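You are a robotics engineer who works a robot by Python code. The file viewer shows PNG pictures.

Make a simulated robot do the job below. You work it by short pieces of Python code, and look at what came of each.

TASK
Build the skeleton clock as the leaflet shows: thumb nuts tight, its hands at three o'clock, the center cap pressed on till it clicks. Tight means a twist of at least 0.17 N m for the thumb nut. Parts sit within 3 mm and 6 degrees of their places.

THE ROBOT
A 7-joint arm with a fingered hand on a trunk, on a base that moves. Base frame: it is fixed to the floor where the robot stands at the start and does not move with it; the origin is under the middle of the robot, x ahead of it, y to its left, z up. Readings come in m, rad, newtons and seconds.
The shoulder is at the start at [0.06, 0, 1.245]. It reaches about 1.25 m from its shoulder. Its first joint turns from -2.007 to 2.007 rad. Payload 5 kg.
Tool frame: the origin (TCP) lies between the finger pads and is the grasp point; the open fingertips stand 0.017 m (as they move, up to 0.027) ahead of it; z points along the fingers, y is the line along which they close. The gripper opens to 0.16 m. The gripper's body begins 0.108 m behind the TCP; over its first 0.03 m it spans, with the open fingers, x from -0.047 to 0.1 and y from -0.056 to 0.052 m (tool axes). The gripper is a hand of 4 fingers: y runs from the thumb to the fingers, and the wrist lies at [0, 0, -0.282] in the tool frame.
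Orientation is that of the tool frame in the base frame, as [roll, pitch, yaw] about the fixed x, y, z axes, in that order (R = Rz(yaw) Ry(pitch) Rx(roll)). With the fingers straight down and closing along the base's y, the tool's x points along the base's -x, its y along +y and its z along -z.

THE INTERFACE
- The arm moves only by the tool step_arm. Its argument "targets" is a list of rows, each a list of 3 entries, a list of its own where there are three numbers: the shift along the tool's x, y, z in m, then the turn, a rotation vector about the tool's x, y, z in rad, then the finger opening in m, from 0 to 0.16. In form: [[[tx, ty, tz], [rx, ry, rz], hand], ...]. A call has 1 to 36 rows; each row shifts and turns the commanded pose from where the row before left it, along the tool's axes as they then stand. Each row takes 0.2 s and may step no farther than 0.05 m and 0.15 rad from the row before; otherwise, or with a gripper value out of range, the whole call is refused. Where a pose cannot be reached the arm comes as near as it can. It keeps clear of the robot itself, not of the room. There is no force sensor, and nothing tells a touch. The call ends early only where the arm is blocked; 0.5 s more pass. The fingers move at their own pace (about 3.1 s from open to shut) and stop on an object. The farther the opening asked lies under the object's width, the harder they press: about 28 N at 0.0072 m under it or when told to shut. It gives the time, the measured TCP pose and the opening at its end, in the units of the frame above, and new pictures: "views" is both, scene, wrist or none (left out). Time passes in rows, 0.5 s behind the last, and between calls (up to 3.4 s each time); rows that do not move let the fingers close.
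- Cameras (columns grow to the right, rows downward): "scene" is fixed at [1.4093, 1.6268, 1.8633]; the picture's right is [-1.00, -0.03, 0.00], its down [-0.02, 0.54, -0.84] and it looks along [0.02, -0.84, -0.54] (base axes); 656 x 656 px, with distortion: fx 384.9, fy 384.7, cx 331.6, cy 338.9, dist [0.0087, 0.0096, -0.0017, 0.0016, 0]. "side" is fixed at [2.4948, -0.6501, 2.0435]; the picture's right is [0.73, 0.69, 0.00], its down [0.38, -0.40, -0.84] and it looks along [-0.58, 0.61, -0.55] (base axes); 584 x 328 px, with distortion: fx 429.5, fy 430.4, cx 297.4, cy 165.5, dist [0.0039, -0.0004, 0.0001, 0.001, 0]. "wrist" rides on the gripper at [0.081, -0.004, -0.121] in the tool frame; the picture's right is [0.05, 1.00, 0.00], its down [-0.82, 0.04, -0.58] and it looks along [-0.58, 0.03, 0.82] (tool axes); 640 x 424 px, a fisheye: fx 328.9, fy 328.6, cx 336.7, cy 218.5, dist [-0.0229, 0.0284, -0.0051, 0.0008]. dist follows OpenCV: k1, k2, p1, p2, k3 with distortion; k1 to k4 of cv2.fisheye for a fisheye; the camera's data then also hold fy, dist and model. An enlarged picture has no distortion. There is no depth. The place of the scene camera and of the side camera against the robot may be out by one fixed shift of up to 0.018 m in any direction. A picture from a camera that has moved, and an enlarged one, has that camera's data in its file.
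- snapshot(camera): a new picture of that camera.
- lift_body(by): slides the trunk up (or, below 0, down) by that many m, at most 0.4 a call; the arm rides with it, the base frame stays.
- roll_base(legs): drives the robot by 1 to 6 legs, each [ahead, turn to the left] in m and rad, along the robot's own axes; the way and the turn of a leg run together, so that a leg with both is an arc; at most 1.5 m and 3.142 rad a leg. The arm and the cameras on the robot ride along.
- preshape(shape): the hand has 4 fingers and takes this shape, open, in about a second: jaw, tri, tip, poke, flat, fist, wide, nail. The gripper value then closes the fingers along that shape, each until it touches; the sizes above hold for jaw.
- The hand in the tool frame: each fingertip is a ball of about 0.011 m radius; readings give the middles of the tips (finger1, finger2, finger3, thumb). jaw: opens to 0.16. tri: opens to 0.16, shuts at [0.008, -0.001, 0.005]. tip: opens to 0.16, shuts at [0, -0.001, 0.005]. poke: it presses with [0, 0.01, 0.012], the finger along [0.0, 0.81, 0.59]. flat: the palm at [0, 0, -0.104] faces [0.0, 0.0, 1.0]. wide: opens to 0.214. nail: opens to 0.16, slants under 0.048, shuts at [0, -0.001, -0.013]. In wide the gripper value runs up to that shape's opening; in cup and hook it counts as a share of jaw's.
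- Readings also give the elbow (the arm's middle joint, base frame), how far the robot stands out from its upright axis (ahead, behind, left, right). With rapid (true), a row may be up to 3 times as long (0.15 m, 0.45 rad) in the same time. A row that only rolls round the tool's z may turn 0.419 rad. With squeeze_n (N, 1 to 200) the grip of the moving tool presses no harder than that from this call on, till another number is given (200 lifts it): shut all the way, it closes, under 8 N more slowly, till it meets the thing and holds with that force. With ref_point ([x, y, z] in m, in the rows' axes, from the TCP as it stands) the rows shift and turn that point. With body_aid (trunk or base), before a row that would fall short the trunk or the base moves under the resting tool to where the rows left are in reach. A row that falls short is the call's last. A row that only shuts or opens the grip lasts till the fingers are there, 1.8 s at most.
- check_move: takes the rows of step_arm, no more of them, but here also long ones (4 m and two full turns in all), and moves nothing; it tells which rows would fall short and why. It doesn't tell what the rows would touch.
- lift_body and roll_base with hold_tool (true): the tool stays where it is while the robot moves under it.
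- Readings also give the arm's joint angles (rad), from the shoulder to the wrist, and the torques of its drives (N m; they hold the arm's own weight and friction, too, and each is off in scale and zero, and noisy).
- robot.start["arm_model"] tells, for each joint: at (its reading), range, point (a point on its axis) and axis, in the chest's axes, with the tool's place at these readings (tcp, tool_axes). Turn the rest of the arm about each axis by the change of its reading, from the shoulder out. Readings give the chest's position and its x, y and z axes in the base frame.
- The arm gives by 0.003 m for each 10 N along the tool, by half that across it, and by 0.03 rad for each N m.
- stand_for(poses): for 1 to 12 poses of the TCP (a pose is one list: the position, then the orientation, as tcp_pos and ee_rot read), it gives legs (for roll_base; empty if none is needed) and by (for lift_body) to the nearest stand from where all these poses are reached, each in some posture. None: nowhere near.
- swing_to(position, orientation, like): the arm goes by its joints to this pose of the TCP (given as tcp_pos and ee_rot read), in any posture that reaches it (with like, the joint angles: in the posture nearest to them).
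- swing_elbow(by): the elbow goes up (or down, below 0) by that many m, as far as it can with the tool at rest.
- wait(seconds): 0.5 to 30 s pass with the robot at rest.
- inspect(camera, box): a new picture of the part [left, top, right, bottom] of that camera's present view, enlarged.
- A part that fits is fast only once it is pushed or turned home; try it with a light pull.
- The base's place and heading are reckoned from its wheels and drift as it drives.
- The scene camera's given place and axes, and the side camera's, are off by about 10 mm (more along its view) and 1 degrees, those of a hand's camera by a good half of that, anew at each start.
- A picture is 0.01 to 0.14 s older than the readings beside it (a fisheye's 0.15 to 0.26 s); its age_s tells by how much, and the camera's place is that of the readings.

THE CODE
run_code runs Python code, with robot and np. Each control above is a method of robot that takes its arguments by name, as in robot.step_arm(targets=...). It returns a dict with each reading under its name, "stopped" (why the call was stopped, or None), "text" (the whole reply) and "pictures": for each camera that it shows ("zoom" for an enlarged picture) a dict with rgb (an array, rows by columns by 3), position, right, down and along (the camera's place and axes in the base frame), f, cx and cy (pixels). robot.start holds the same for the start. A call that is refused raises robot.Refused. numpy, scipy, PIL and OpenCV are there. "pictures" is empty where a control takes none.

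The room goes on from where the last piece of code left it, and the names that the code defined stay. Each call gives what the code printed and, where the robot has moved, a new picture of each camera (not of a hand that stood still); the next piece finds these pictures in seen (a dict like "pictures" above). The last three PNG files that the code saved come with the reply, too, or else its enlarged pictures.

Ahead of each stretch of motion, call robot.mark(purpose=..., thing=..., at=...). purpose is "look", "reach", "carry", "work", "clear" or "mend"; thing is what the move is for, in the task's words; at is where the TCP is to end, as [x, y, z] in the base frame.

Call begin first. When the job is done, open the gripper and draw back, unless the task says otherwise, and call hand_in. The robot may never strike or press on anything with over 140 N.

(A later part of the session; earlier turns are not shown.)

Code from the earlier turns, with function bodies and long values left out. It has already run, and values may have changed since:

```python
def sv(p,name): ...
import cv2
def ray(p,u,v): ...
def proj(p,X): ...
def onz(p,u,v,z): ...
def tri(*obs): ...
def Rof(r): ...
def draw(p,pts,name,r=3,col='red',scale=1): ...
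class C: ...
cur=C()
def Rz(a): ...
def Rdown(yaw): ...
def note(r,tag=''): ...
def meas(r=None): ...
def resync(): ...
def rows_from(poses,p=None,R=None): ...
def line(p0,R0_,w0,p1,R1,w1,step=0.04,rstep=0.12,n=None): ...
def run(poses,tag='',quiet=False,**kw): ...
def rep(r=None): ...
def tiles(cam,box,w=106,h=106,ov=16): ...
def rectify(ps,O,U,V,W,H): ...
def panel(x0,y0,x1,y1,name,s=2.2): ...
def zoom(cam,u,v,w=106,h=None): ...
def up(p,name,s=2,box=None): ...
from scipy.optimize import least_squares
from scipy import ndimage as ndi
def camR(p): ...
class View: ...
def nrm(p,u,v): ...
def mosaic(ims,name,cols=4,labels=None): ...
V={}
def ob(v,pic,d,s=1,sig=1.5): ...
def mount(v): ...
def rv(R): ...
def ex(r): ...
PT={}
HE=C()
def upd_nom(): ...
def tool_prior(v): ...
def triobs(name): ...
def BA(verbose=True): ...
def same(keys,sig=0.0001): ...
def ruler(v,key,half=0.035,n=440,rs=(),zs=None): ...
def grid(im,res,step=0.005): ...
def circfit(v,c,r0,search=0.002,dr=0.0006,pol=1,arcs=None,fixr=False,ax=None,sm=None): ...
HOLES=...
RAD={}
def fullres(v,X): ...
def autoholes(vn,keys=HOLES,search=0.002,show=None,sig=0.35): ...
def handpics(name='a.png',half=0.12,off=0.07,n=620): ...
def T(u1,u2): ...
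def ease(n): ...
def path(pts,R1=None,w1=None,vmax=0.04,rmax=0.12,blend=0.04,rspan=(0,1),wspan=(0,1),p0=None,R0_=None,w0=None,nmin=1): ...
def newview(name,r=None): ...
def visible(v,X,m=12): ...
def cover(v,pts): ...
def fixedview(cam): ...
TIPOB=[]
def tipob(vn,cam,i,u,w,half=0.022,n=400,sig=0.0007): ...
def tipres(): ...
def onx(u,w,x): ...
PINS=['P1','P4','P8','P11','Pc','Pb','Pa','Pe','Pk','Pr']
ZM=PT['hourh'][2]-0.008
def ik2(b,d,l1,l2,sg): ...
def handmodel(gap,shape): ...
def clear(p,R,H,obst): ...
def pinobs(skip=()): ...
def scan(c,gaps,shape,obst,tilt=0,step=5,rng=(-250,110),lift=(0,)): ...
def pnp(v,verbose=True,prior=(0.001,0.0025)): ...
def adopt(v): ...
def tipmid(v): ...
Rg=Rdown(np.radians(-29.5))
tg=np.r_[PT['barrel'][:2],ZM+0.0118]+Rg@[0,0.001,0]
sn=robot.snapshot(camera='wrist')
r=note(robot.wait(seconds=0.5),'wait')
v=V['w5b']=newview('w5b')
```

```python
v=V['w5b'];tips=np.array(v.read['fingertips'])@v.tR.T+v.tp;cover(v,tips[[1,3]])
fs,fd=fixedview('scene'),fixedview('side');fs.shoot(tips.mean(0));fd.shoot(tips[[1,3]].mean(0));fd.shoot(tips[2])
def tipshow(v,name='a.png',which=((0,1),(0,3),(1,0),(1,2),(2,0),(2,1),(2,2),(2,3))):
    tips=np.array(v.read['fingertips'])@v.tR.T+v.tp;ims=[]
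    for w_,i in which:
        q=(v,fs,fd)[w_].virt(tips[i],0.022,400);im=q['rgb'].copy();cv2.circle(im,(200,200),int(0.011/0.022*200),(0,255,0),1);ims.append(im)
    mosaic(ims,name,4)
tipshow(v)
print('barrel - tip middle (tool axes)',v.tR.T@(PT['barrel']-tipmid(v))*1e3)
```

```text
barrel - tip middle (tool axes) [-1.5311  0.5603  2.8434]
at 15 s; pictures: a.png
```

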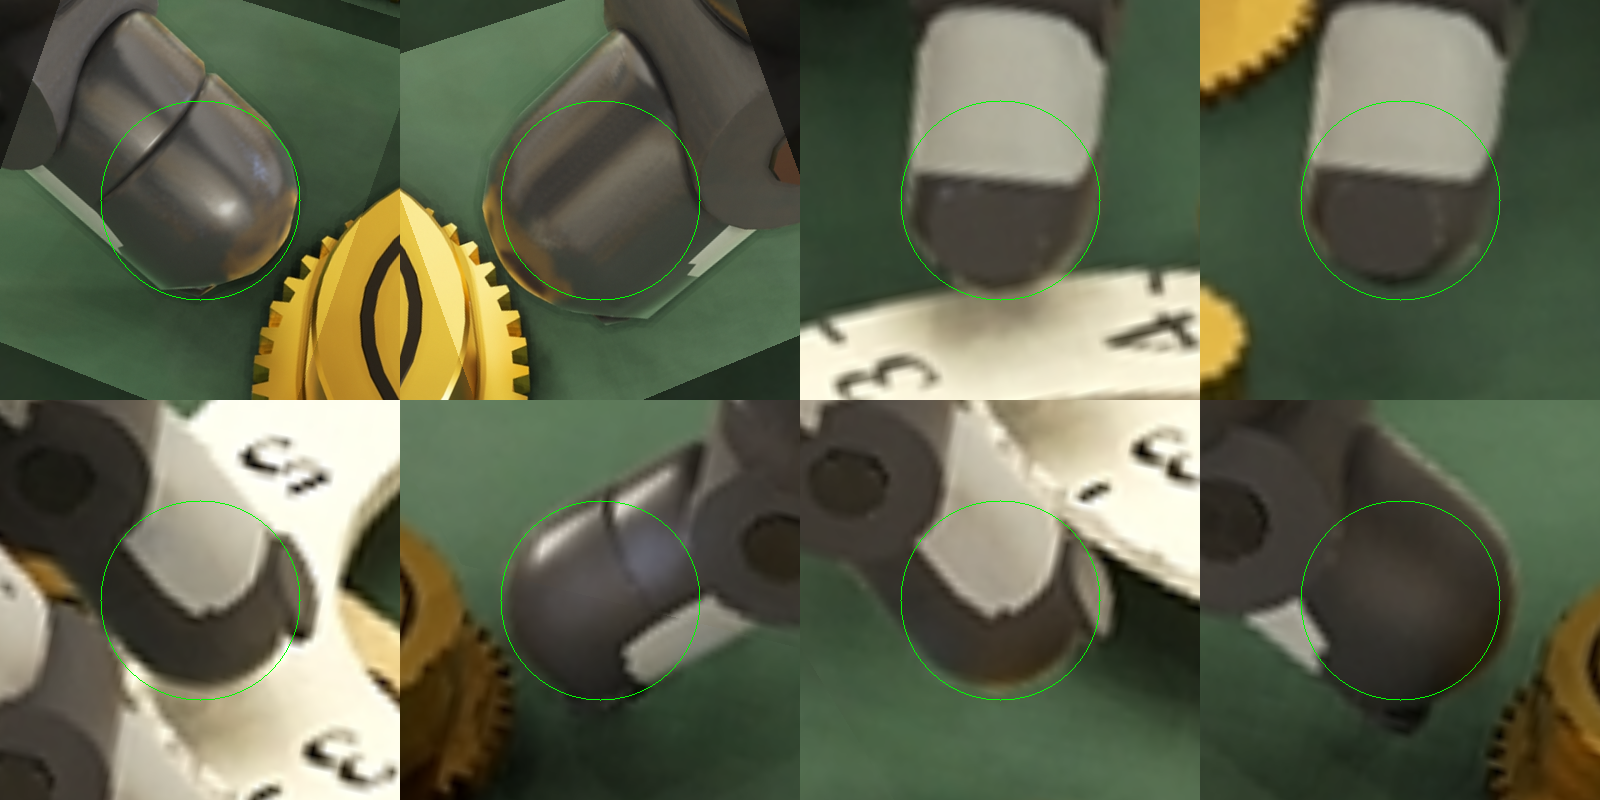

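```python
TIPOB[:]=[t for t in TIPOB if t[1].cam=='wrist']
for a_ in [('wrist',1,199,196),('wrist',3,196,202),('scene',0,204,196),('scene',2,201,192),('side',0,198,189),('side',1,198,200),('side',2,201,188),('side',3,203,198)]: tipob('w5b',*a_)
del V['w5']
# a late picture: shift the prior of that view upward by the 2.4 mm seen at the next stop
_tp=tool_prior
def tool_prior(v):
    p,R=_tp(v);return p+getattr(v,'late',0),R
V['w4'].late=np.array([0,0,0.002])
BA();print(np.round(tipres(),1).reshape(-1,2).T)
ZM=PT['hourh'][2]-0.008; ZP=PT['K1'][2];v=V['w5b'];print(ZM,ZP,PT['barrel'],v.tp)
d=v.tR.T@(PT['barrel']-tipmid(v));print(d*1e3)
def settle(n=2): return [(cur.p,cur.R,cur.w)]*n
def go(ps,tag='',hold=2,**kw): return run(ps+[ps[-1]]*hold,tag,**kw)
adopt(v)
tg=np.r_[PT['barrel'][:2],v.tp[2]-d[2]-0.002]+v.tR@[0,0.0006,0]
r=go([(tg,cur.R,cur.w)],'down',hold=1)
r=go([(tg,cur.R,0.0)],'close',hold=2,squeeze_n=12);print(r['fingertips'])
v=V_=newview('w6');V['w6']=v
cover(v,[PT[k] for k in ['barrel','L4','copper','hourw','nA']]);autoholes('w6',search=0.003,keys=['L4','copper','hourw','nA']);pnp(v)
q=circfit(v,PT['barrel'],0.0185,search=0.002,dr=0.001,pol=1);print((q['c']-PT['barrel'])*1e3,q['r'],q['frac'],q['rms'])
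q=circfit(v,PT['barrel'],0.00347,search=0.002,pol=1);print((q['c']-PT['barrel'])*1e3,q['r'],q['frac'],q['rms'])
hp=handpics(half=0.06,off=0.0,n=700)
```

```text
cost 39.6 n 229 HE dp mm [ 5.91 -1.31 -5.83] +- [0.37 0.36 0.39] dr mrad [-2.3  7.5 -8.6] +- [1.  1.7 2.2] odo [-1.2  2.4  6.3  1.5  3.2  1. ]
scene 34 rms 0.47 d [  4.2   4.7   3.5 -11.   -7.    6.4] []
side 33 rms 0.89 d [  3.5   0.5   0.5   0.3  -3.3 -10.4] []
w0 12 rms 0.34 d [ 0.4  6.5  0.3  1.7 -1.1  6.4] []
w1 17 rms 0.28 d [-0.9  6.   1.4  0.1 -2.2  6.4] []
w2 17 rms 0.2 d [ 1.   3.6  0.3 -1.8 -1.4  1. ] []
w3 25 rms 0.39 d [ 0.5 -0.4 -1.2  1.   0.6  0.4] []
w4 7 rms 0.27 d [-0.4  0.2 -1.9  1.2  0.8  0.3] []
w5b 4 rms 0.17 d [-0.1  0.1  1.1  0.5  0.2 -0.3] []
[[ 2.6 -0.8 -0.1 -0.9 -0.2  0.2  0.3  0.  -0.2 -0.7]
 [-0.8  1.7 -0.6  0.1 -0.1  0.7  0.8 -0.9  1.  -0.3]]
0.8518846683089437 0.8659100338692131 [0.8286 0.0041 0.868 ] [0.8279 0.0058 0.8651]
[-1.845   0.5853  3.2329]
t 16.1 tcp [0.8281 0.0053 0.8598] err mm [-0.8  0.6 -0.1] rot err mrad [-0.3  0.4 -0.4] w 0.0569 tq [0.04, -43.72, 0.6, -9.06, 0.12, 0.3, 0.08]
t 18.0 tcp [0.8303 0.004  0.8604] err mm [ 1.4 -0.7  0.5] rot err mrad [ 7.2 -2.6 -2.4] w 0.0375 tq [0.18, -40.31, -0.51, -8.03, -0.07, 0.3, 0.08]
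[[0.0303, 0.1189, -0.0099], [0.0009, 0.0273, -0.0124], [-0.0295, 0.114, -0.0066], [0.0004, -0.034, -0.0137]]
w6 pnp {'copper': 0.1, 'hourw': 0.2, 'nA': 0.3} 
  true-read [-0.4  1.1  0.5 -0.8 -1.6  1.8] sd [0.06 0.13 0.13 1.83 1.12 0.91] 
  true [0.8292 0.0053 0.862 ] true-cmd [ 0.28  0.66  2.05  6.71 -3.42  0.25]
[-0.7662 -1.2978  0.    ] 0.018904797220179577 0.9111111111111111 3.728948670530131e-05
[-0.7692 -1.2982  0.    ] 0.0034820659428719436 1.0 1.632733479267135e-05
at 18 s; pictures: scene, wrist, side, a.png
```

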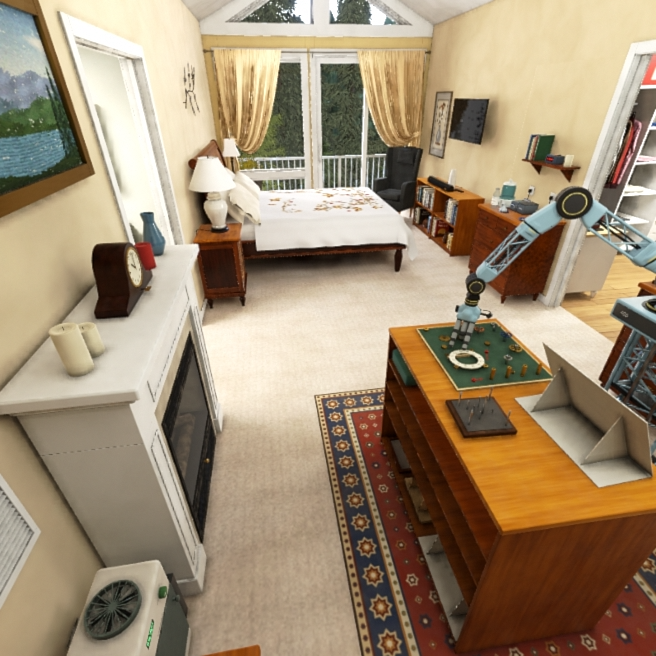

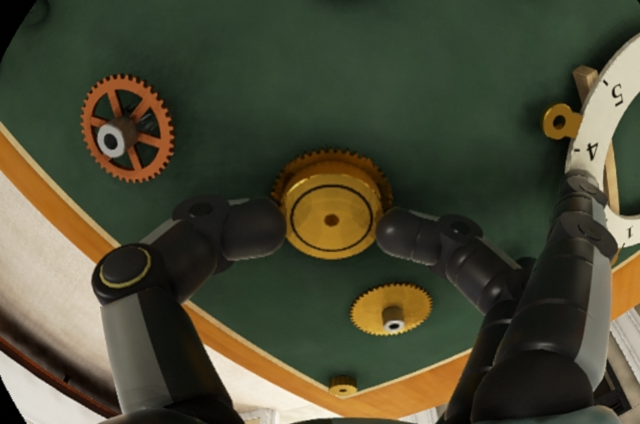

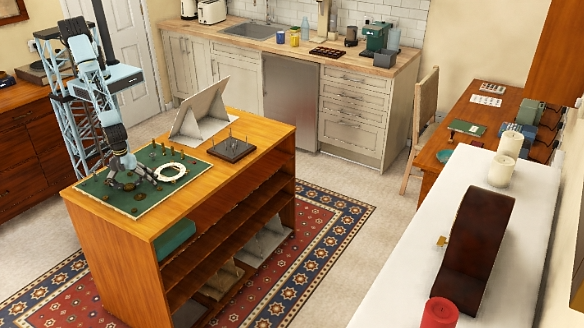

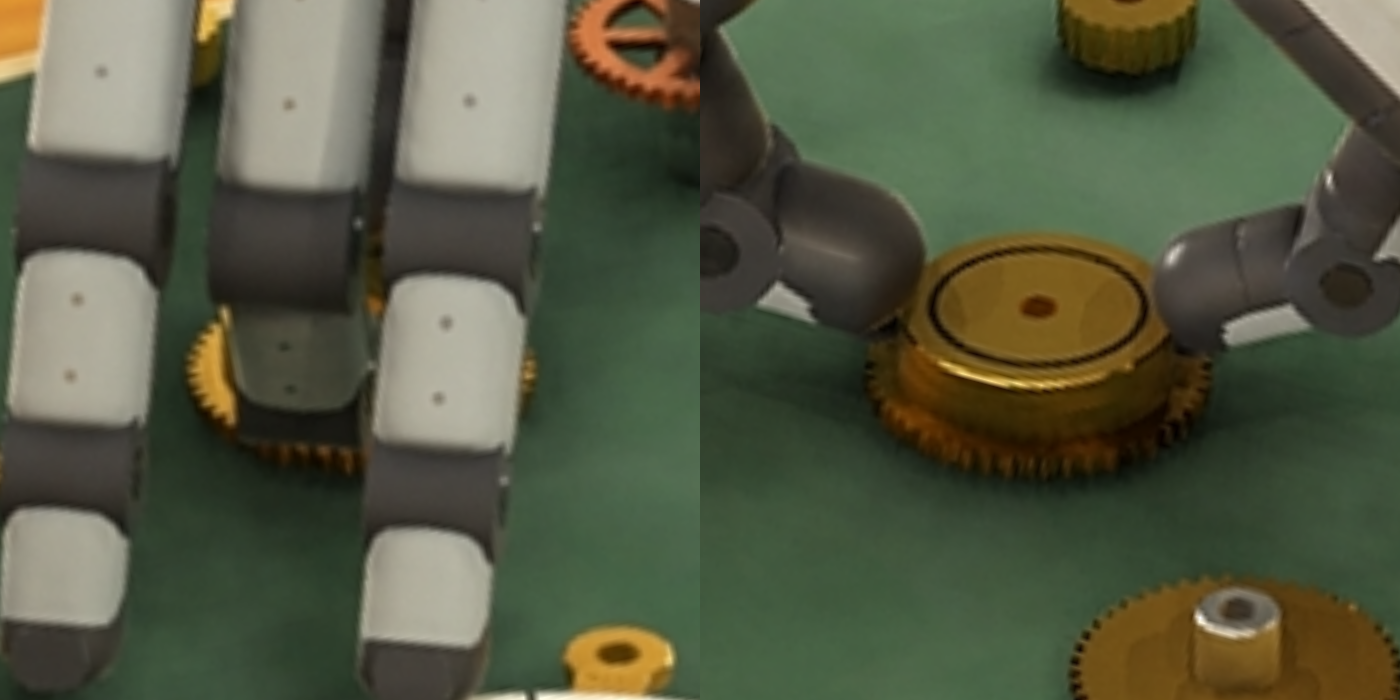

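```python
robot.mark(purpose='mend',thing='barrel',at=list(cur.p+[0,0,0.04]))
r=run([(cur.p,cur.R,0.054)]+path([cur.p+[0,0,0.04]],w0=0.054,vmax=0.015),'release')
r=note(robot.preshape(shape='tip'),'preshape');print(r['fingertips']);cur.w=0.16
r=go([(cur.p,cur.R,0.06)],'narrow',hold=3);print(r['fingertips'])
v=V['w7']=newview('w7')
cover(v,[PT[k] for k in HOLES]);autoholes('w7',search=0.003,keys=['copper','hourw','nA','pinion','anchor','nC','nB']);pnp(v)
for k,r0 in (('barrel',0.00347),('L4',0.00376),('L8',0.00376)):
    q=circfit(v,PT[k],r0,search=0.004,pol=1)
    if q: print(k,(q['c']-PT[k])*1e3,q['r'],q['frac'],q['rms'])
hp=handpics(half=0.09,off=0.02,n=700)
```

```text
t 20.7 tcp [0.8306 0.0036 0.8997] err mm [ 1.7 -1.1 -0.2] rot err mrad [-1.1  0.9  0.6] w 0.054 tq [-0.23, -43.52, 0.53, -10.08, 0.1, 0.29, 0.04]
[[0.0299, 0.1254, -0.0148], [0.0, 0.0896, 0.0072], [-0.0297, 0.1212, -0.0129], [0.0, -0.0905, 0.0051]]
t 24.8 tcp [0.8302 0.0031 0.8999] err mm [ 1.3 -1.6 -0. ] rot err mrad [-1.1  0.9  0.6] w 0.0597 tq [-0.26, -43.19, 0.68, -10.14, 0.1, 0.22, 0.11]
[[0.0309, 0.1241, -0.0148], [-0.0005, 0.0409, 0.0076], [-0.0301, 0.12, -0.0114], [-0.0003, -0.0423, 0.0041]]
w7 pnp {'copper': 0.1, 'hourw': 0.1, 'nA': 0.2, 'pinion': 0.3, 'anchor': 0.2} 
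  true-read [ 0.2  0.6 -0.6  0.7 -0.6 -0.6] sd [0.07 0.06 0.09 1.07 0.44 0.37] 
  true [0.83   0.0041 0.8991] true-cmd [ 1.04 -0.57 -0.85 -0.44  0.   -0.12]
barrel [-0.6585 -1.2734  0.    ] 0.003487282608903363 1.0 1.2970407367477051e-05
L4 [0.1434 0.062  0.    ] 0.003769930220302493 0.9111111111111111 1.714901168039997e-05
at 25 s; pictures: scene, wrist, side, a.png
```

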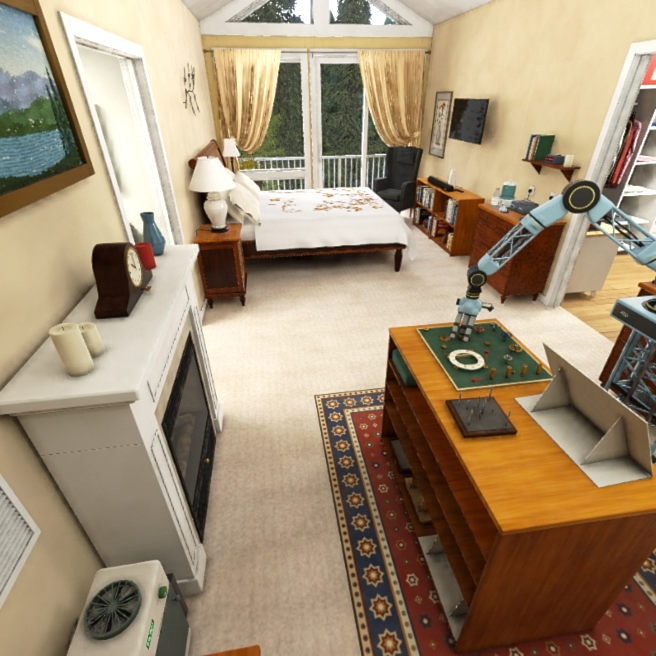

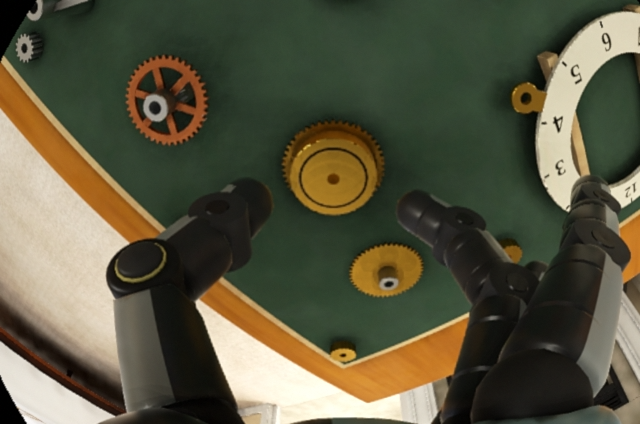

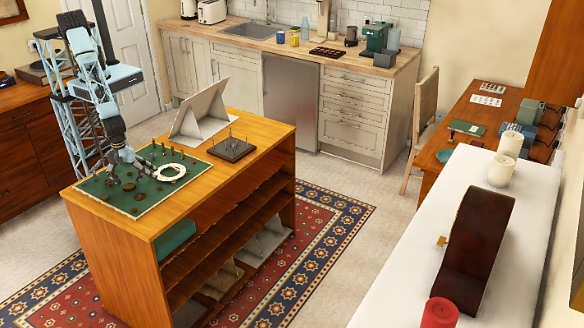

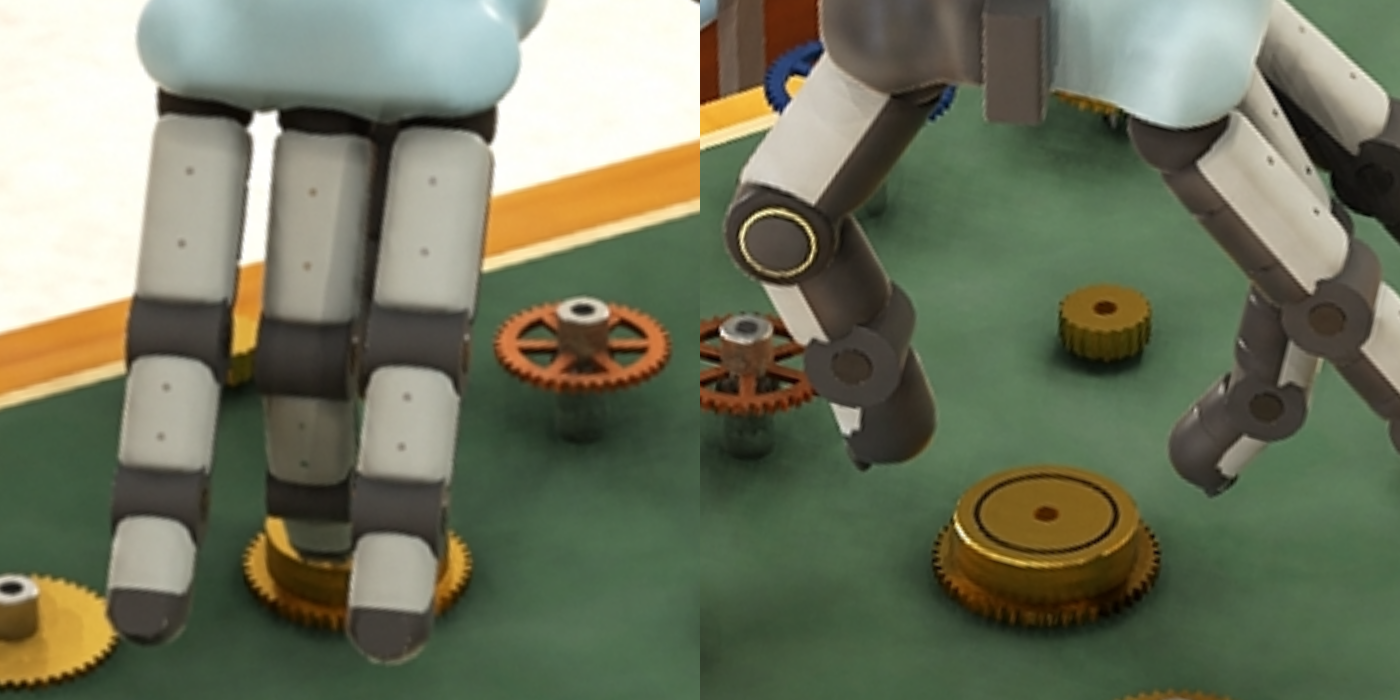

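```python
ACT=set(HOLES)-{'barrel'}
v=V['w7'];cb=circfit(v,PT['barrel'],0.00347,search=0.004,pol=1)['c']
adopt(v);Rg=Rdown(np.radians(-29.5));tg=np.r_[cb[:2],ZM+0.0208]
robot.mark(purpose='reach',thing='barrel',at=list(tg))
r=go(path([tg+[0,0,0.015],tg],Rg,0.057,vmax=0.012),'down',hold=1)
r=go([(cur.p,cur.R,0.0)],'close',hold=2,squeeze_n=12);print(r['fingertips'])
def look(name,keys=None,search=0.0025,extra=(),verbose=True,show=None):
    v=newview(name);ks=[k for k in (keys or sorted(ACT)) if visible(v,PT[k],20) and not occluded(v,PT[k])]
    ks=sorted(ks,key=lambda k:np.linalg.norm(PT[k]-v.p))[:8]
    cover(v,list(extra)+[PT[k] for k in ks]);V[name]=v
    autoholes(name,ks,search=search,show=show);pnp(v,False);autoholes(name,ks,search=0.001);pnp(v,verbose);return v
def occluded(v,X,m=0.004):
    H,_=handmodel(min(max(v.read['width'],0),0.12),'tip');Cc=H[H[:,2]>-0.11,:3]@v.tR.T+v.tp;rr=H[H[:,2]>-0.11,3]
    d=X-v.p;L=np.linalg.norm(d);d/=L;t=np.clip((Cc-v.p)@d,0,L)
    return bool((np.linalg.norm(Cc-v.p-t[:,None]*d,axis=1)<rr+m-0.002).any())
v=look('w8',extra=[cb])
q=circfit(v,cb,0.00347,search=0.002,pol=1);print((q['c']-cb)*1e3,q['r'],q['frac'],q['rms'], 'in tool',v.tR.T@(q['c']-v.tp)*1e3)
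hp=handpics(half=0.06,off=0.0,n=700)
```

```text
t 25.9 tcp [0.8282 0.0043 0.8725] err mm [ 0.2  1.4 -0.2] rot err mrad [-4.2 -2.2 -0.7] w 0.056 tq [-0.94, -44.15, 0.85, -9.53, 0.08, 0.16, 0.13]
t 27.8 tcp [0.8283 0.0046 0.8724] err mm [ 0.3  1.7 -0.3] rot err mrad [-4.2 -2.2 -0.7] w 0.0416 tq [-0.43, -44.24, 0.52, -10.03, 0.1, 0.18, 0.11]
[[0.0299, 0.1037, 0.0006], [0.0002, 0.0297, 0.0064], [-0.0302, 0.1037, 0.0002], [0.0004, -0.0344, 0.0042]]
w8 pnp {'copper': 0.3, 'L4': 0.4, 'hourw': 0.3, 'nA': 0.3} 
  true-read [-0.4  0.1  0.5  0.6  0.4 -0.2] sd [0.05 0.11 0.07 1.76 1.02 0.68] 
  true [0.8273 0.0045 0.8731] true-cmd [-0.63  1.67  0.39 -3.03 -1.65 -1.99]
[-0.0577  0.1211  0.    ] 0.003481842205421862 1.0 1.2051350962127968e-05 in tool [-1.2469 -1.0504  5.0869]
at 28 s; pictures: scene, wrist, side, a.png
```

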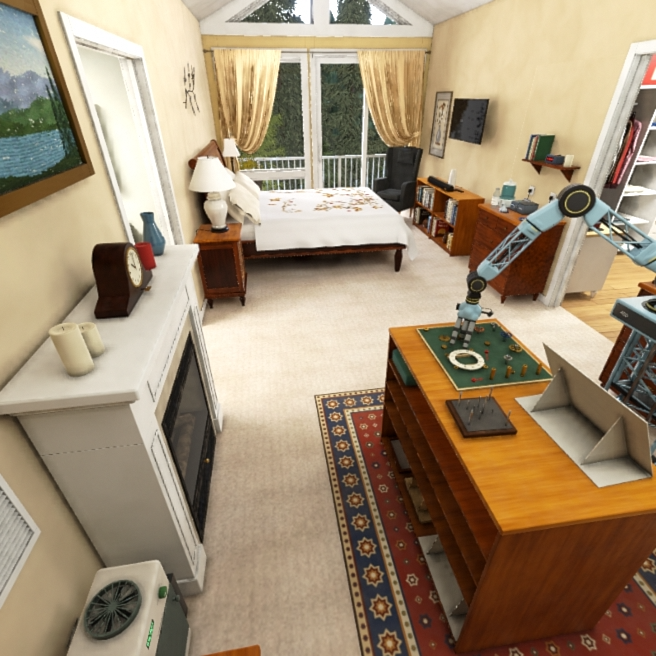

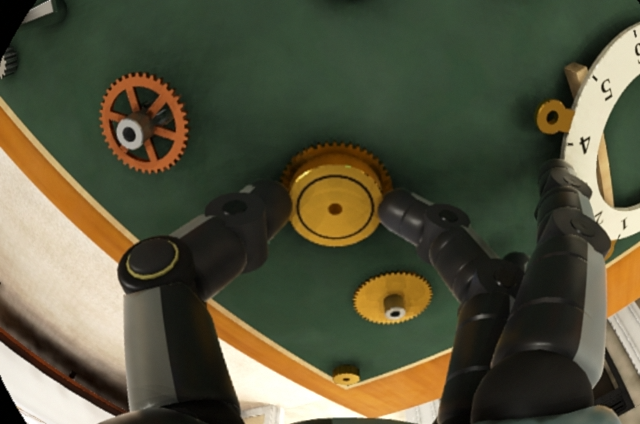

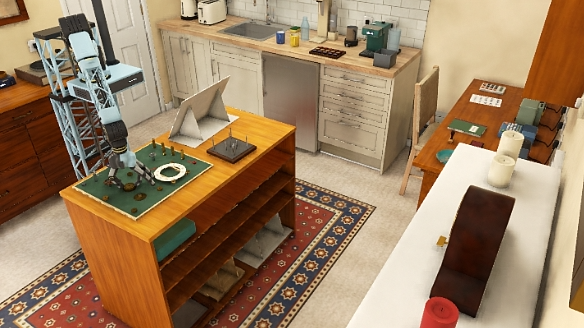

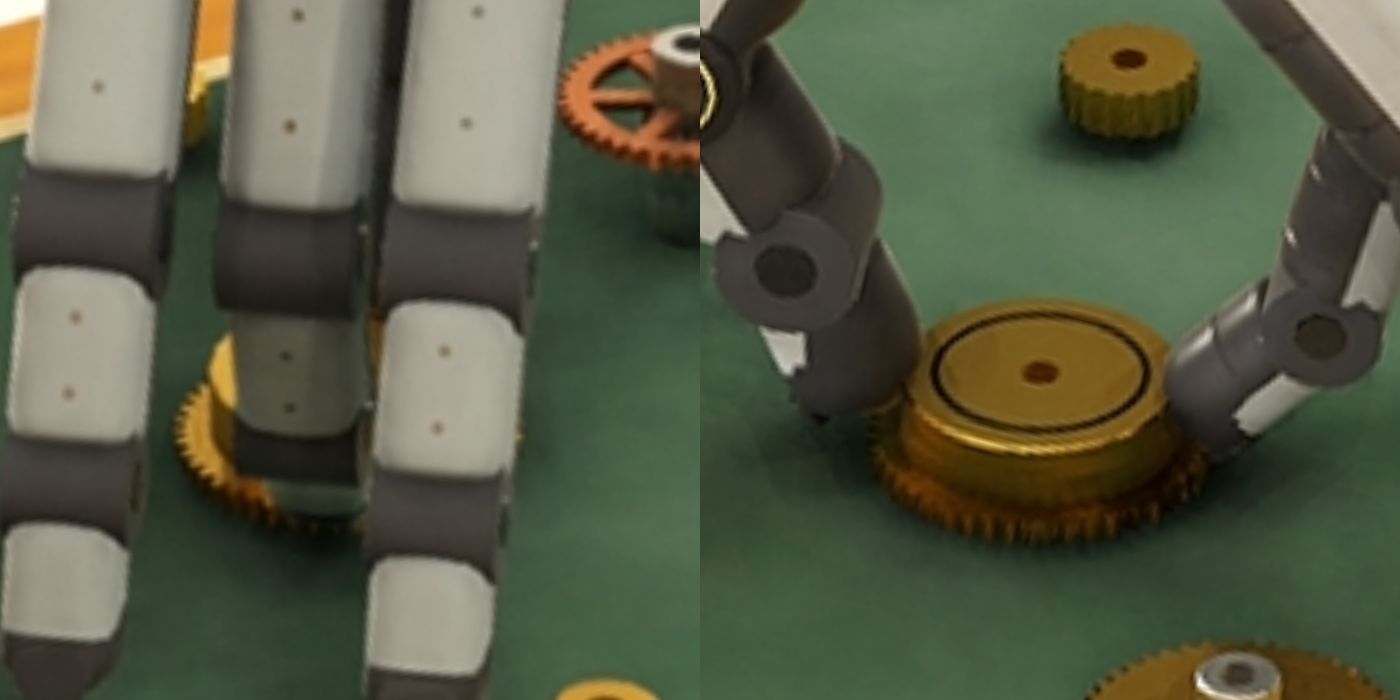

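```python
v=V['w8'];held=C();held.c=v.tR.T@(q['c']-v.tp);held.a=v.tR.T@np.array([0,0,1.])
adopt(v)
robot.mark(purpose='carry',thing='barrel',at=[*PT['Pr'][:2],ZP+0.021])
r=go(path([cur.p+[0,0,0.045]],vmax=0.012),'lift');print(r['fingertips'])
v=look('w9',extra=[cur.p])
def heldcirc(v,off,r0,pol=1,search=0.002,dr=0.0005,**kw):
    c=v.tp+v.tR@(held.c-held.a*off);q=circfit(v,c,r0,search=search,dr=dr,pol=pol,ax=v.tR@held.a,**kw)
    if q: q['t']=v.tR.T@(q['c']-v.tp);print('  circle',off,'shift(tool mm)',np.round((q['t']-(held.c-held.a*off))*1e3,2),'r',round(q['r']*1e3,3),'frac',round(q['frac'],2),'rms',round(q['rms']*1e3,3))
    return q
heldcirc(v,0,0.00347);heldcirc(v,0,0.0189)
hp=handpics(half=0.07,off=0.0,n=700)
```

```text
t 29.2 tcp [0.8271 0.0044 0.9165] err mm [-0.2 -0.1 -1.6] rot err mrad [-1.2 -0.5  1.3] w 0.0416 tq [-0.42, -42.94, 0.57, -10.88, 0.15, 0.3, 0.08]
[[0.03, 0.0943, 0.0046], [0.0002, 0.0297, 0.0064], [-0.0297, 0.097, 0.003], [0.0004, -0.0344, 0.0042]]
w9 pnp {'copper': 0.1, 'L4': 0.4, 'hourw': 0.4, 'pinion': 0.1, 'nA': 0.3} 
  true-read [-0.7  0.9  1.   0.3 -1.5  0.5] sd [0.06 0.08 0.07 0.81 0.45 0.32] 
  true [0.8266 0.0055 0.9179] true-cmd [-0.72  0.95 -0.18  0.16 -2.25  0.74]
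  circle 0 shift(tool mm) [-0.01  0.02 -0.  ] r 3.476 frac 1.0 rms 0.016
  circle 0 shift(tool mm) [-0.    0.03 -0.  ] r 18.894 frac 1.0 rms 0.041
at 29 s; pictures: scene, wrist, side, a.png
```

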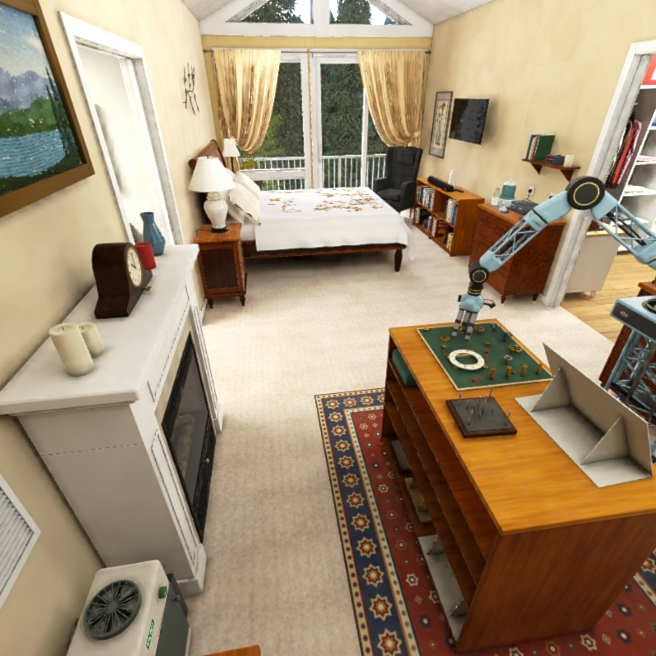

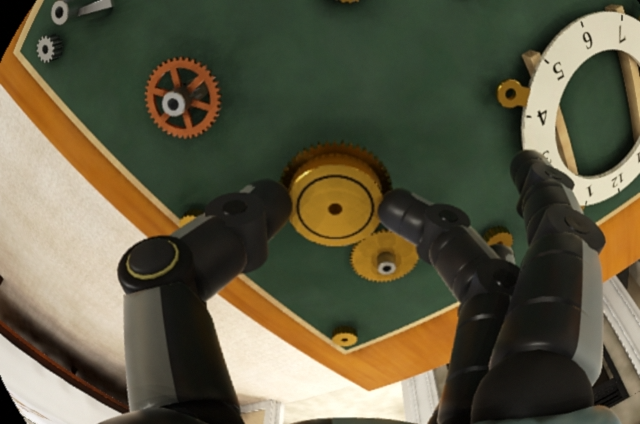

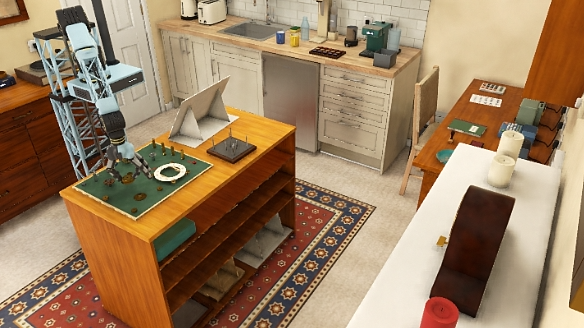

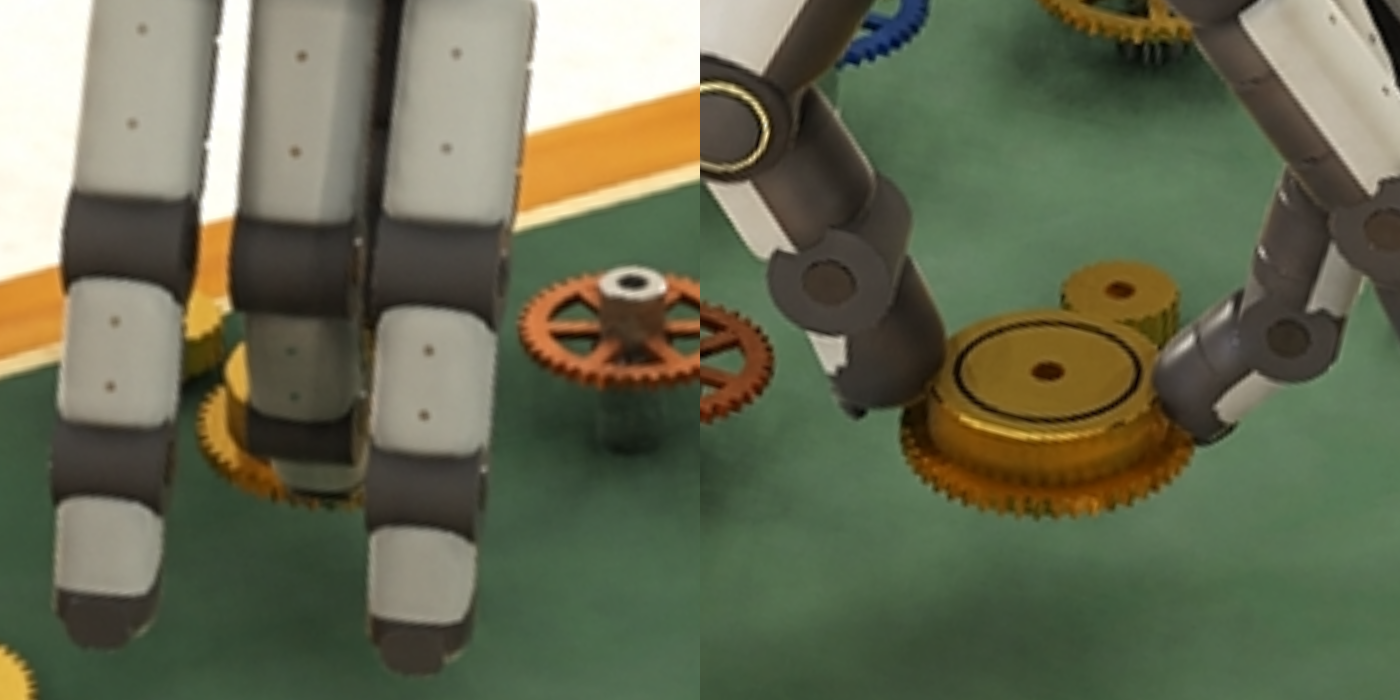

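```python
for s_ in (1,2):
    r=note(robot.wait(seconds=s_),'wait');print(r['time_s'],r['width'],r['fingertips'])
```

```text
30.2 0.0416 [[0.03, 0.0943, 0.0046], [0.0002, 0.0297, 0.0064], [-0.0297, 0.097, 0.003], [0.0004, -0.0344, 0.0042]]
32.2 0.0416 [[0.03, 0.0943, 0.0046], [0.0002, 0.0297, 0.0064], [-0.0297, 0.097, 0.003], [0.0004, -0.0344, 0.0042]]
at 32 s; pictures: scene, wrist, side
```

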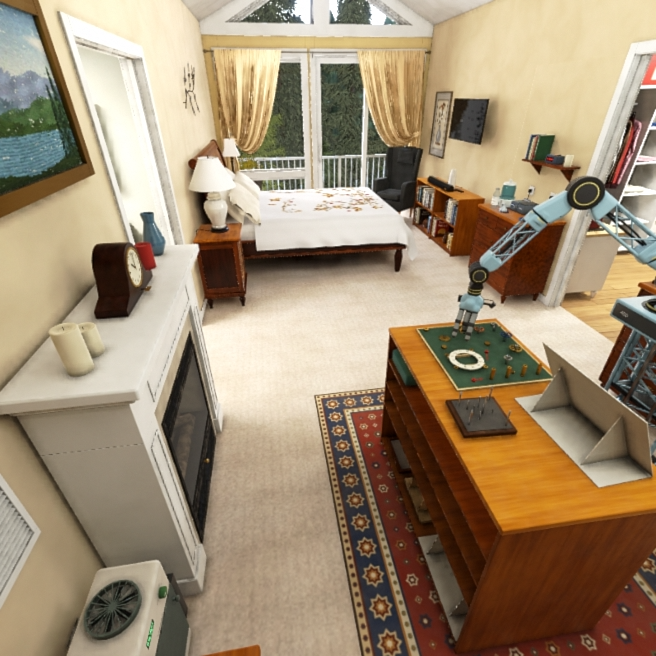

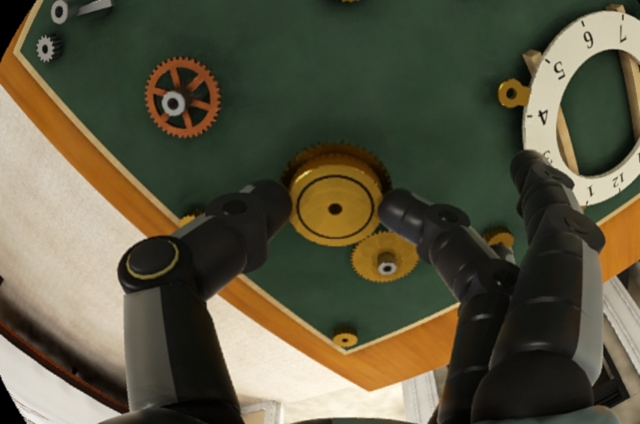

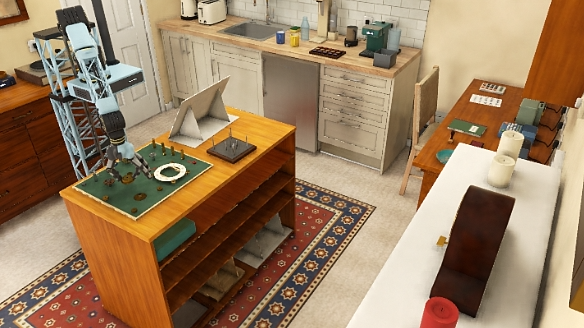

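```python
adopt(V['w9'])
hov=np.r_[PT['Pr'][:2],1.0];mid=np.array([0.856,0.43,1.0])
ps=path([[0.83,0.05,1.0],mid],vmax=0.04,blend=0.06)
print(robot.check_move(targets=rows_from(ps+path([hov,hov-[0,0,0.11]],p0=mid)))['text'])
r=go(ps,'carry');print(r['fingertips'],r['joint angles'])
v=V['b0']=newview('b0');cover(v,[PT[k] for k in PINS+['K1','K4','K11']]+[cur.p]+[PT[k]*[1,1,0]+[0,0,ZP] for k in PINS])
ks=[k for k in ACT if visible(v,PT[k],20) and not occluded(v,PT[k])];cover(v,[PT[k] for k in ks]);autoholes('b0',ks,search=0.003);pnp(v)
heldcirc(v,0,0.00347)
mosaic([v.top(PT[k],0.009,0.00005) for k in PINS],'a.png',5,PINS)
```

```text
every row is in reach
fingertips at the last pose, as now bent (base frame): [[0.886, 0.639, 0.884], [0.881, 0.569, 0.883], [0.94, 0.612, 0.884], [0.849, 0.513, 0.885]]
t 35.7 tcp [0.8564 0.4302 0.997 ] err mm [ 0.4  0.2 -3. ] rot err mrad [-1.4  1.7  0.5] w 0.0414 tq [0.02, -42.46, 0.9, -12.42, 0.15, 0.19, 0.05]
[[0.0305, 0.0938, 0.0049], [0.0002, 0.0297, 0.0064], [-0.0297, 0.097, 0.003], [0.0004, -0.0344, 0.0042]] [0.042, 0.773, 0.166, 1.613, -0.169, 0.778, -0.651]
b0 pnp {'nD': 0.2, 'hourw': 0.5, 'nA': 1.1, 'L4': 0.2, 'minh': 0.8, 'L8': 0.5, 'nB': 0.5, 'p1': 0.4, 'p2': 0.7, 'hourh': 0.4, 'escape': 0.6} 
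  true-read [ 1.6 -0.5  0.4 -1.5  0.2 -0.8] sd [0.09 0.08 0.17 0.35 0.49 0.21] 
  true [0.8593 0.4292 0.9976] true-cmd [ 3.32 -0.83 -2.36 -2.8   1.99 -1.22]
  circle 0 shift(tool mm) [-0.08  0.02  0.  ] r 3.474 frac 1.0 rms 0.016
at 36 s; pictures: scene, wrist, side, a.png
```

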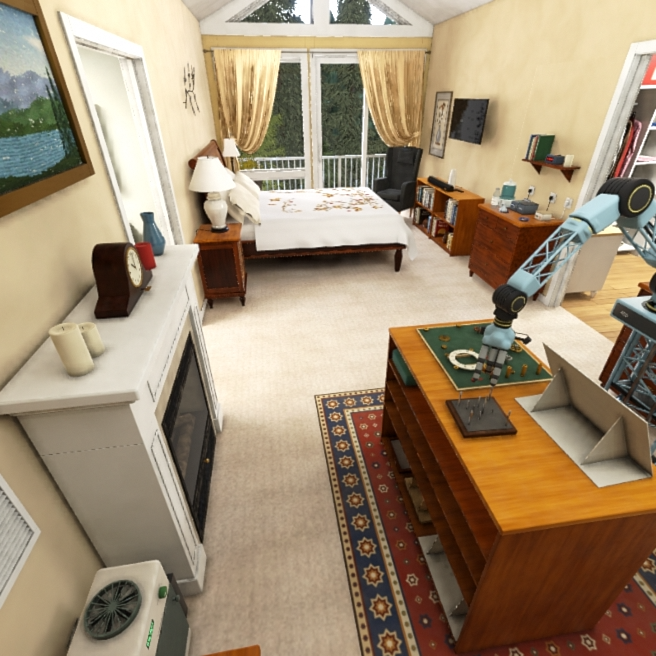

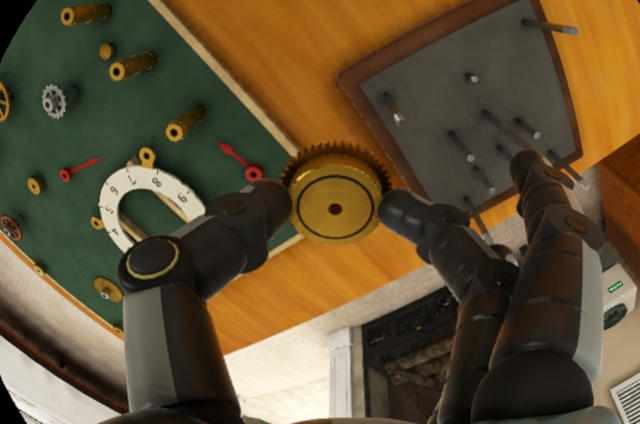

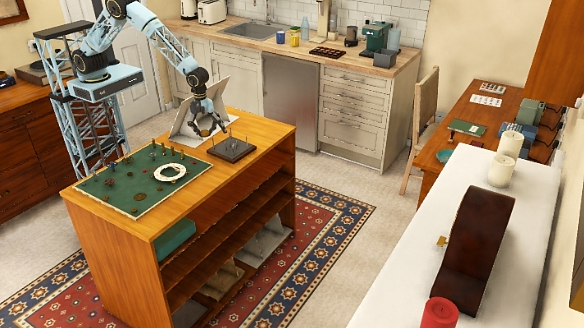

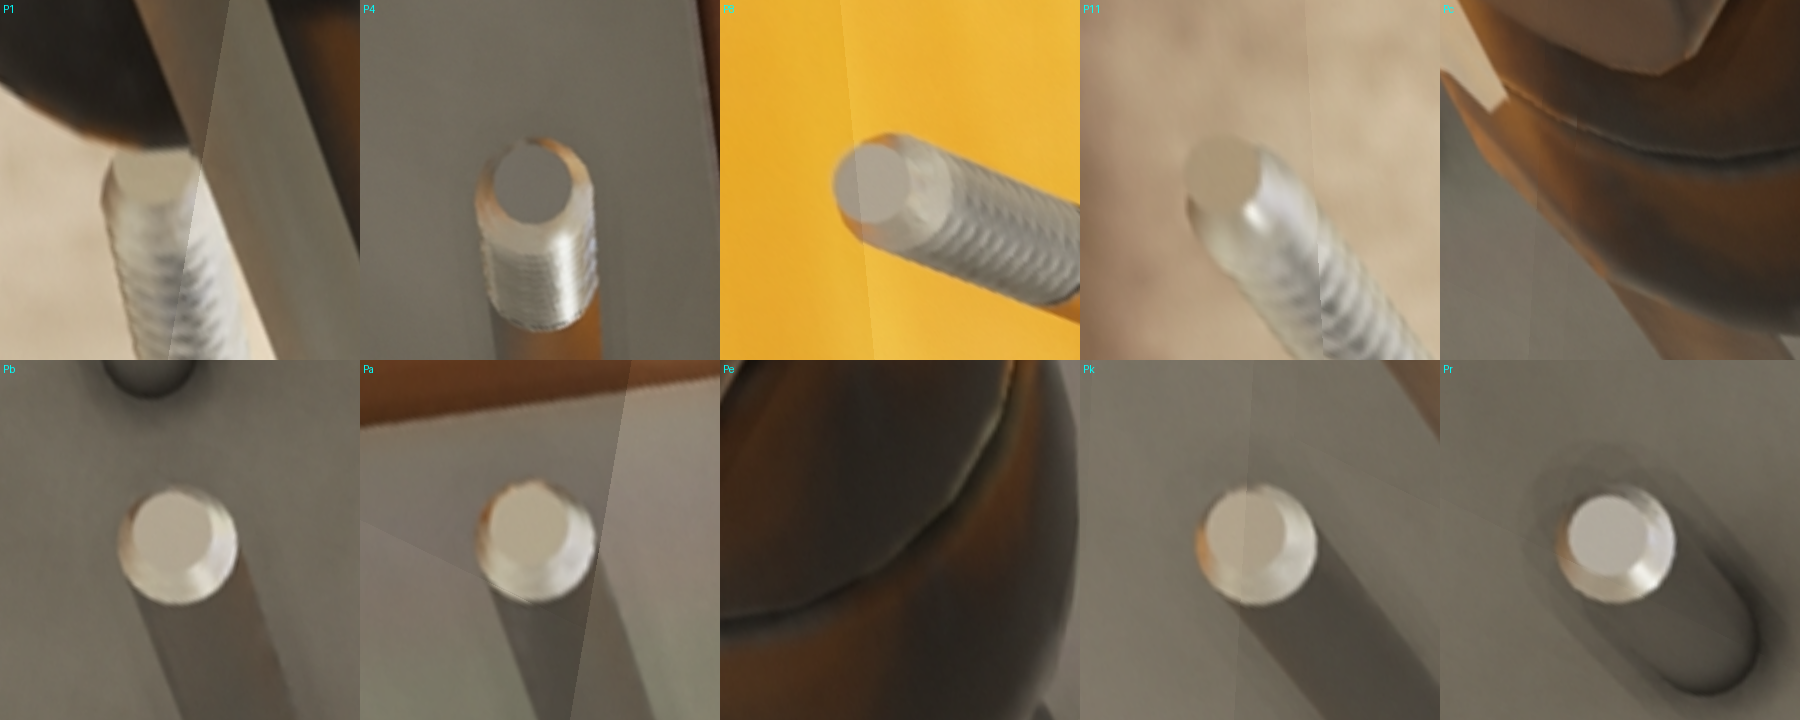

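```python
def _sample(s,X):
    sh=X.shape[:-1];X=X.reshape(-1,3);N=len(X);out=np.zeros((N,3),np.float32);todo=np.ones(N,bool)
    xy=s.norm(X);xc=s.norm(X.mean(0))[0];sc_=[]
    for p in s.pics:
        if 'dist' in p: sc_.append(-1e6);continue
        u=xc*p['f']+[p['cx'],p['cy']];h,w=p['rgb'].shape[:2];m=min(u[0],w-1-u[0],u[1],h-1-u[1])
        sc_.append(p['f']*(1+min(m,260)/300.) if m>0 else m)
    for i in np.argsort(sc_)[::-1]:
        p=s.pics[i];ii=np.nonzero(todo)[0]
        if len(ii)==0: break
        uv=s.pix(p,X[ii]) if 'dist' in p else xy[ii]*p['f']+[p['cx'],p['cy']]
        h,w=p['rgb'].shape[:2];k=(uv[:,0]>=0)&(uv[:,0]<=w-1)&(uv[:,1]>=0)&(uv[:,1]<=h-1)
        if k.any():
            out[ii[k]]=np.stack([ndi.map_coordinates(p['rgb'][...,c_],[uv[k,1],uv[k,0]],order=1,output=np.float32) for c_ in range(3)],1);todo[ii[k]]=False
    return out.reshape(sh+(3,))
View.sample=_sample
PLAIN=['Pc','Pb','Pa','Pe','Pk','Pr'];POSTS=['P1','P4','P8','P11']
FEAT={k:dict(r=0.00347,pol=1) for k in HOLES}
for k in ('nA','nB','nC','nD'): FEAT[k]['r']=0.00335
for k in ('minh','hourh'): FEAT[k]['r']=0.0033
for k in ('L1','L4','L8','L11'): FEAT[k]['r']=0.00376
for k in PLAIN: FEAT[k]=dict(r=0.003,pol=-1)
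for k in POSTS: FEAT[k]=dict(r=0.002,pol=0)
for k in PINS: FEAT['F'+k]=dict(r=0.003,pol=1,foot=True);PT['F'+k]=np.r_[PT[k][:2],ZP]
def detect(vn,keys,search=0.002,show=None,sig=0.4):
    v=V[vn];ims=[];lab=[]
    for k in keys:
        f=fullres(v,PT[k]);F=FEAT[k]
        if f==0 or ((PT[k]-v.p)@v.R[:,2])<0.02: continue
        arcs=None
        if F.get('foot'):
            d=v.p-PT[k];a0=np.arctan2(d[1],d[0]);arcs=lambda th:np.cos(th-a0)>0.1
        q=circfit(v,PT[k],F['r'],search=search,dr=0.00025,pol=F['pol'],arcs=arcs,fixr=bool(F.get('foot')))
        good=q is not None and q['frac']>0.7 and q['rms']<0.5*q['px']+0.00003 and q['g']>0.8 and abs(q['r']/F['r']-1)<0.06+0.3*q['px']/F['r']
        if good: v.obs[k]=(v.norm(q['c'])[0],np.hypot(sig/f,(0.0001 if F.get('foot') else 0.00004)/np.linalg.norm(PT[k]-v.p)));RAD[vn,k]=q['r']
        elif v.cam=='wrist': v.obs.pop(k,None)
        if show:
            im=v.top(q['c'] if q else PT[k],0.007,0.00007).copy();cv2.circle(im,(1592,1592),int(16*(q['r'] if q else F['r'])/0.00007),(0,255,0) if good else (255,0,0),1,cv2.LINE_AA,4);ims.append(im);lab.append(k+(' %.2f f%.2f g%.1f'%(q['r']*1e3,q['frac'],q['g']) if q else ''))
    if show and ims: mosaic(ims,show,8,lab)
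for vn in ('scene','side','w3'):
    for k in PINS:
        if k in V[vn].obs: V[vn].obs[k]=(V[vn].obs[k][0],V[vn].obs[k][1]*2.5)
FEET=['F'+k for k in PINS]
detect('b0',[k for k in PINS+FEET if not occluded(V['b0'],PT[k],0)],search=0.0015,show='a.png')
adopt(V['b0'])
r=go(path([np.r_[PT['Pr'][:2],0.99]],vmax=0.035),'carry');print(r['fingertips'])
v=V['b1']=newview('b1');cover(v,[PT[k] for k in PINS+FEET+['K1','K4','K11']]+[cur.p])
ks=[k for k in ACT if visible(v,PT[k],20) and not occluded(v,PT[k])];cover(v,[PT[k] for k in ks]);detect('b1',ks+PLAIN,search=0.003);pnp(v,False)
detect('b1',[k for k in ks+PINS+FEET if not occluded(v,PT[k],0)],search=0.0015,show='b.png');pnp(v)
```

```text
t 37.1 tcp [0.8644 0.5446 0.9945] err mm [0.  0.5 4.5] rot err mrad [-0.3  0.7  0.7] w 0.0414 tq [-0.68, -45.53, 1.54, -12.8, 0.2, 0.16, 0.06]
[[0.0305, 0.0938, 0.0049], [0.0002, 0.0297, 0.0064], [-0.0297, 0.097, 0.003], [0.0004, -0.0344, 0.0042]]
b1 pnp {'nC': 1.3, 'hourw': 1.0, 'nA': 1.5, 'L4': 0.4, 'minh': 0.8, 'L8': 0.5, 'p1': 1.2, 'p2': 2.6, 'hourh': 1.7, 'Pk': 5.8, 'Pr': 1.5, 'P1': 5.6, 'P8': 4.3, 'FP4': 3.9, 'FP8': 2.5, 'FP11': 5.2, 'FPk': 4.1, 'FPr': 3.0} 
  true-read [ 0.8  0.7 -2.4 -4.1  2.8 -0. ] sd [0.09 0.07 0.11 0.25 0.51 0.17] 
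  true [0.865  0.545  0.9915] true-cmd [ 0.65  0.95  1.49 -3.19  3.24  0.19]
at 37 s; pictures: scene, wrist, side, a.png, b.png
```

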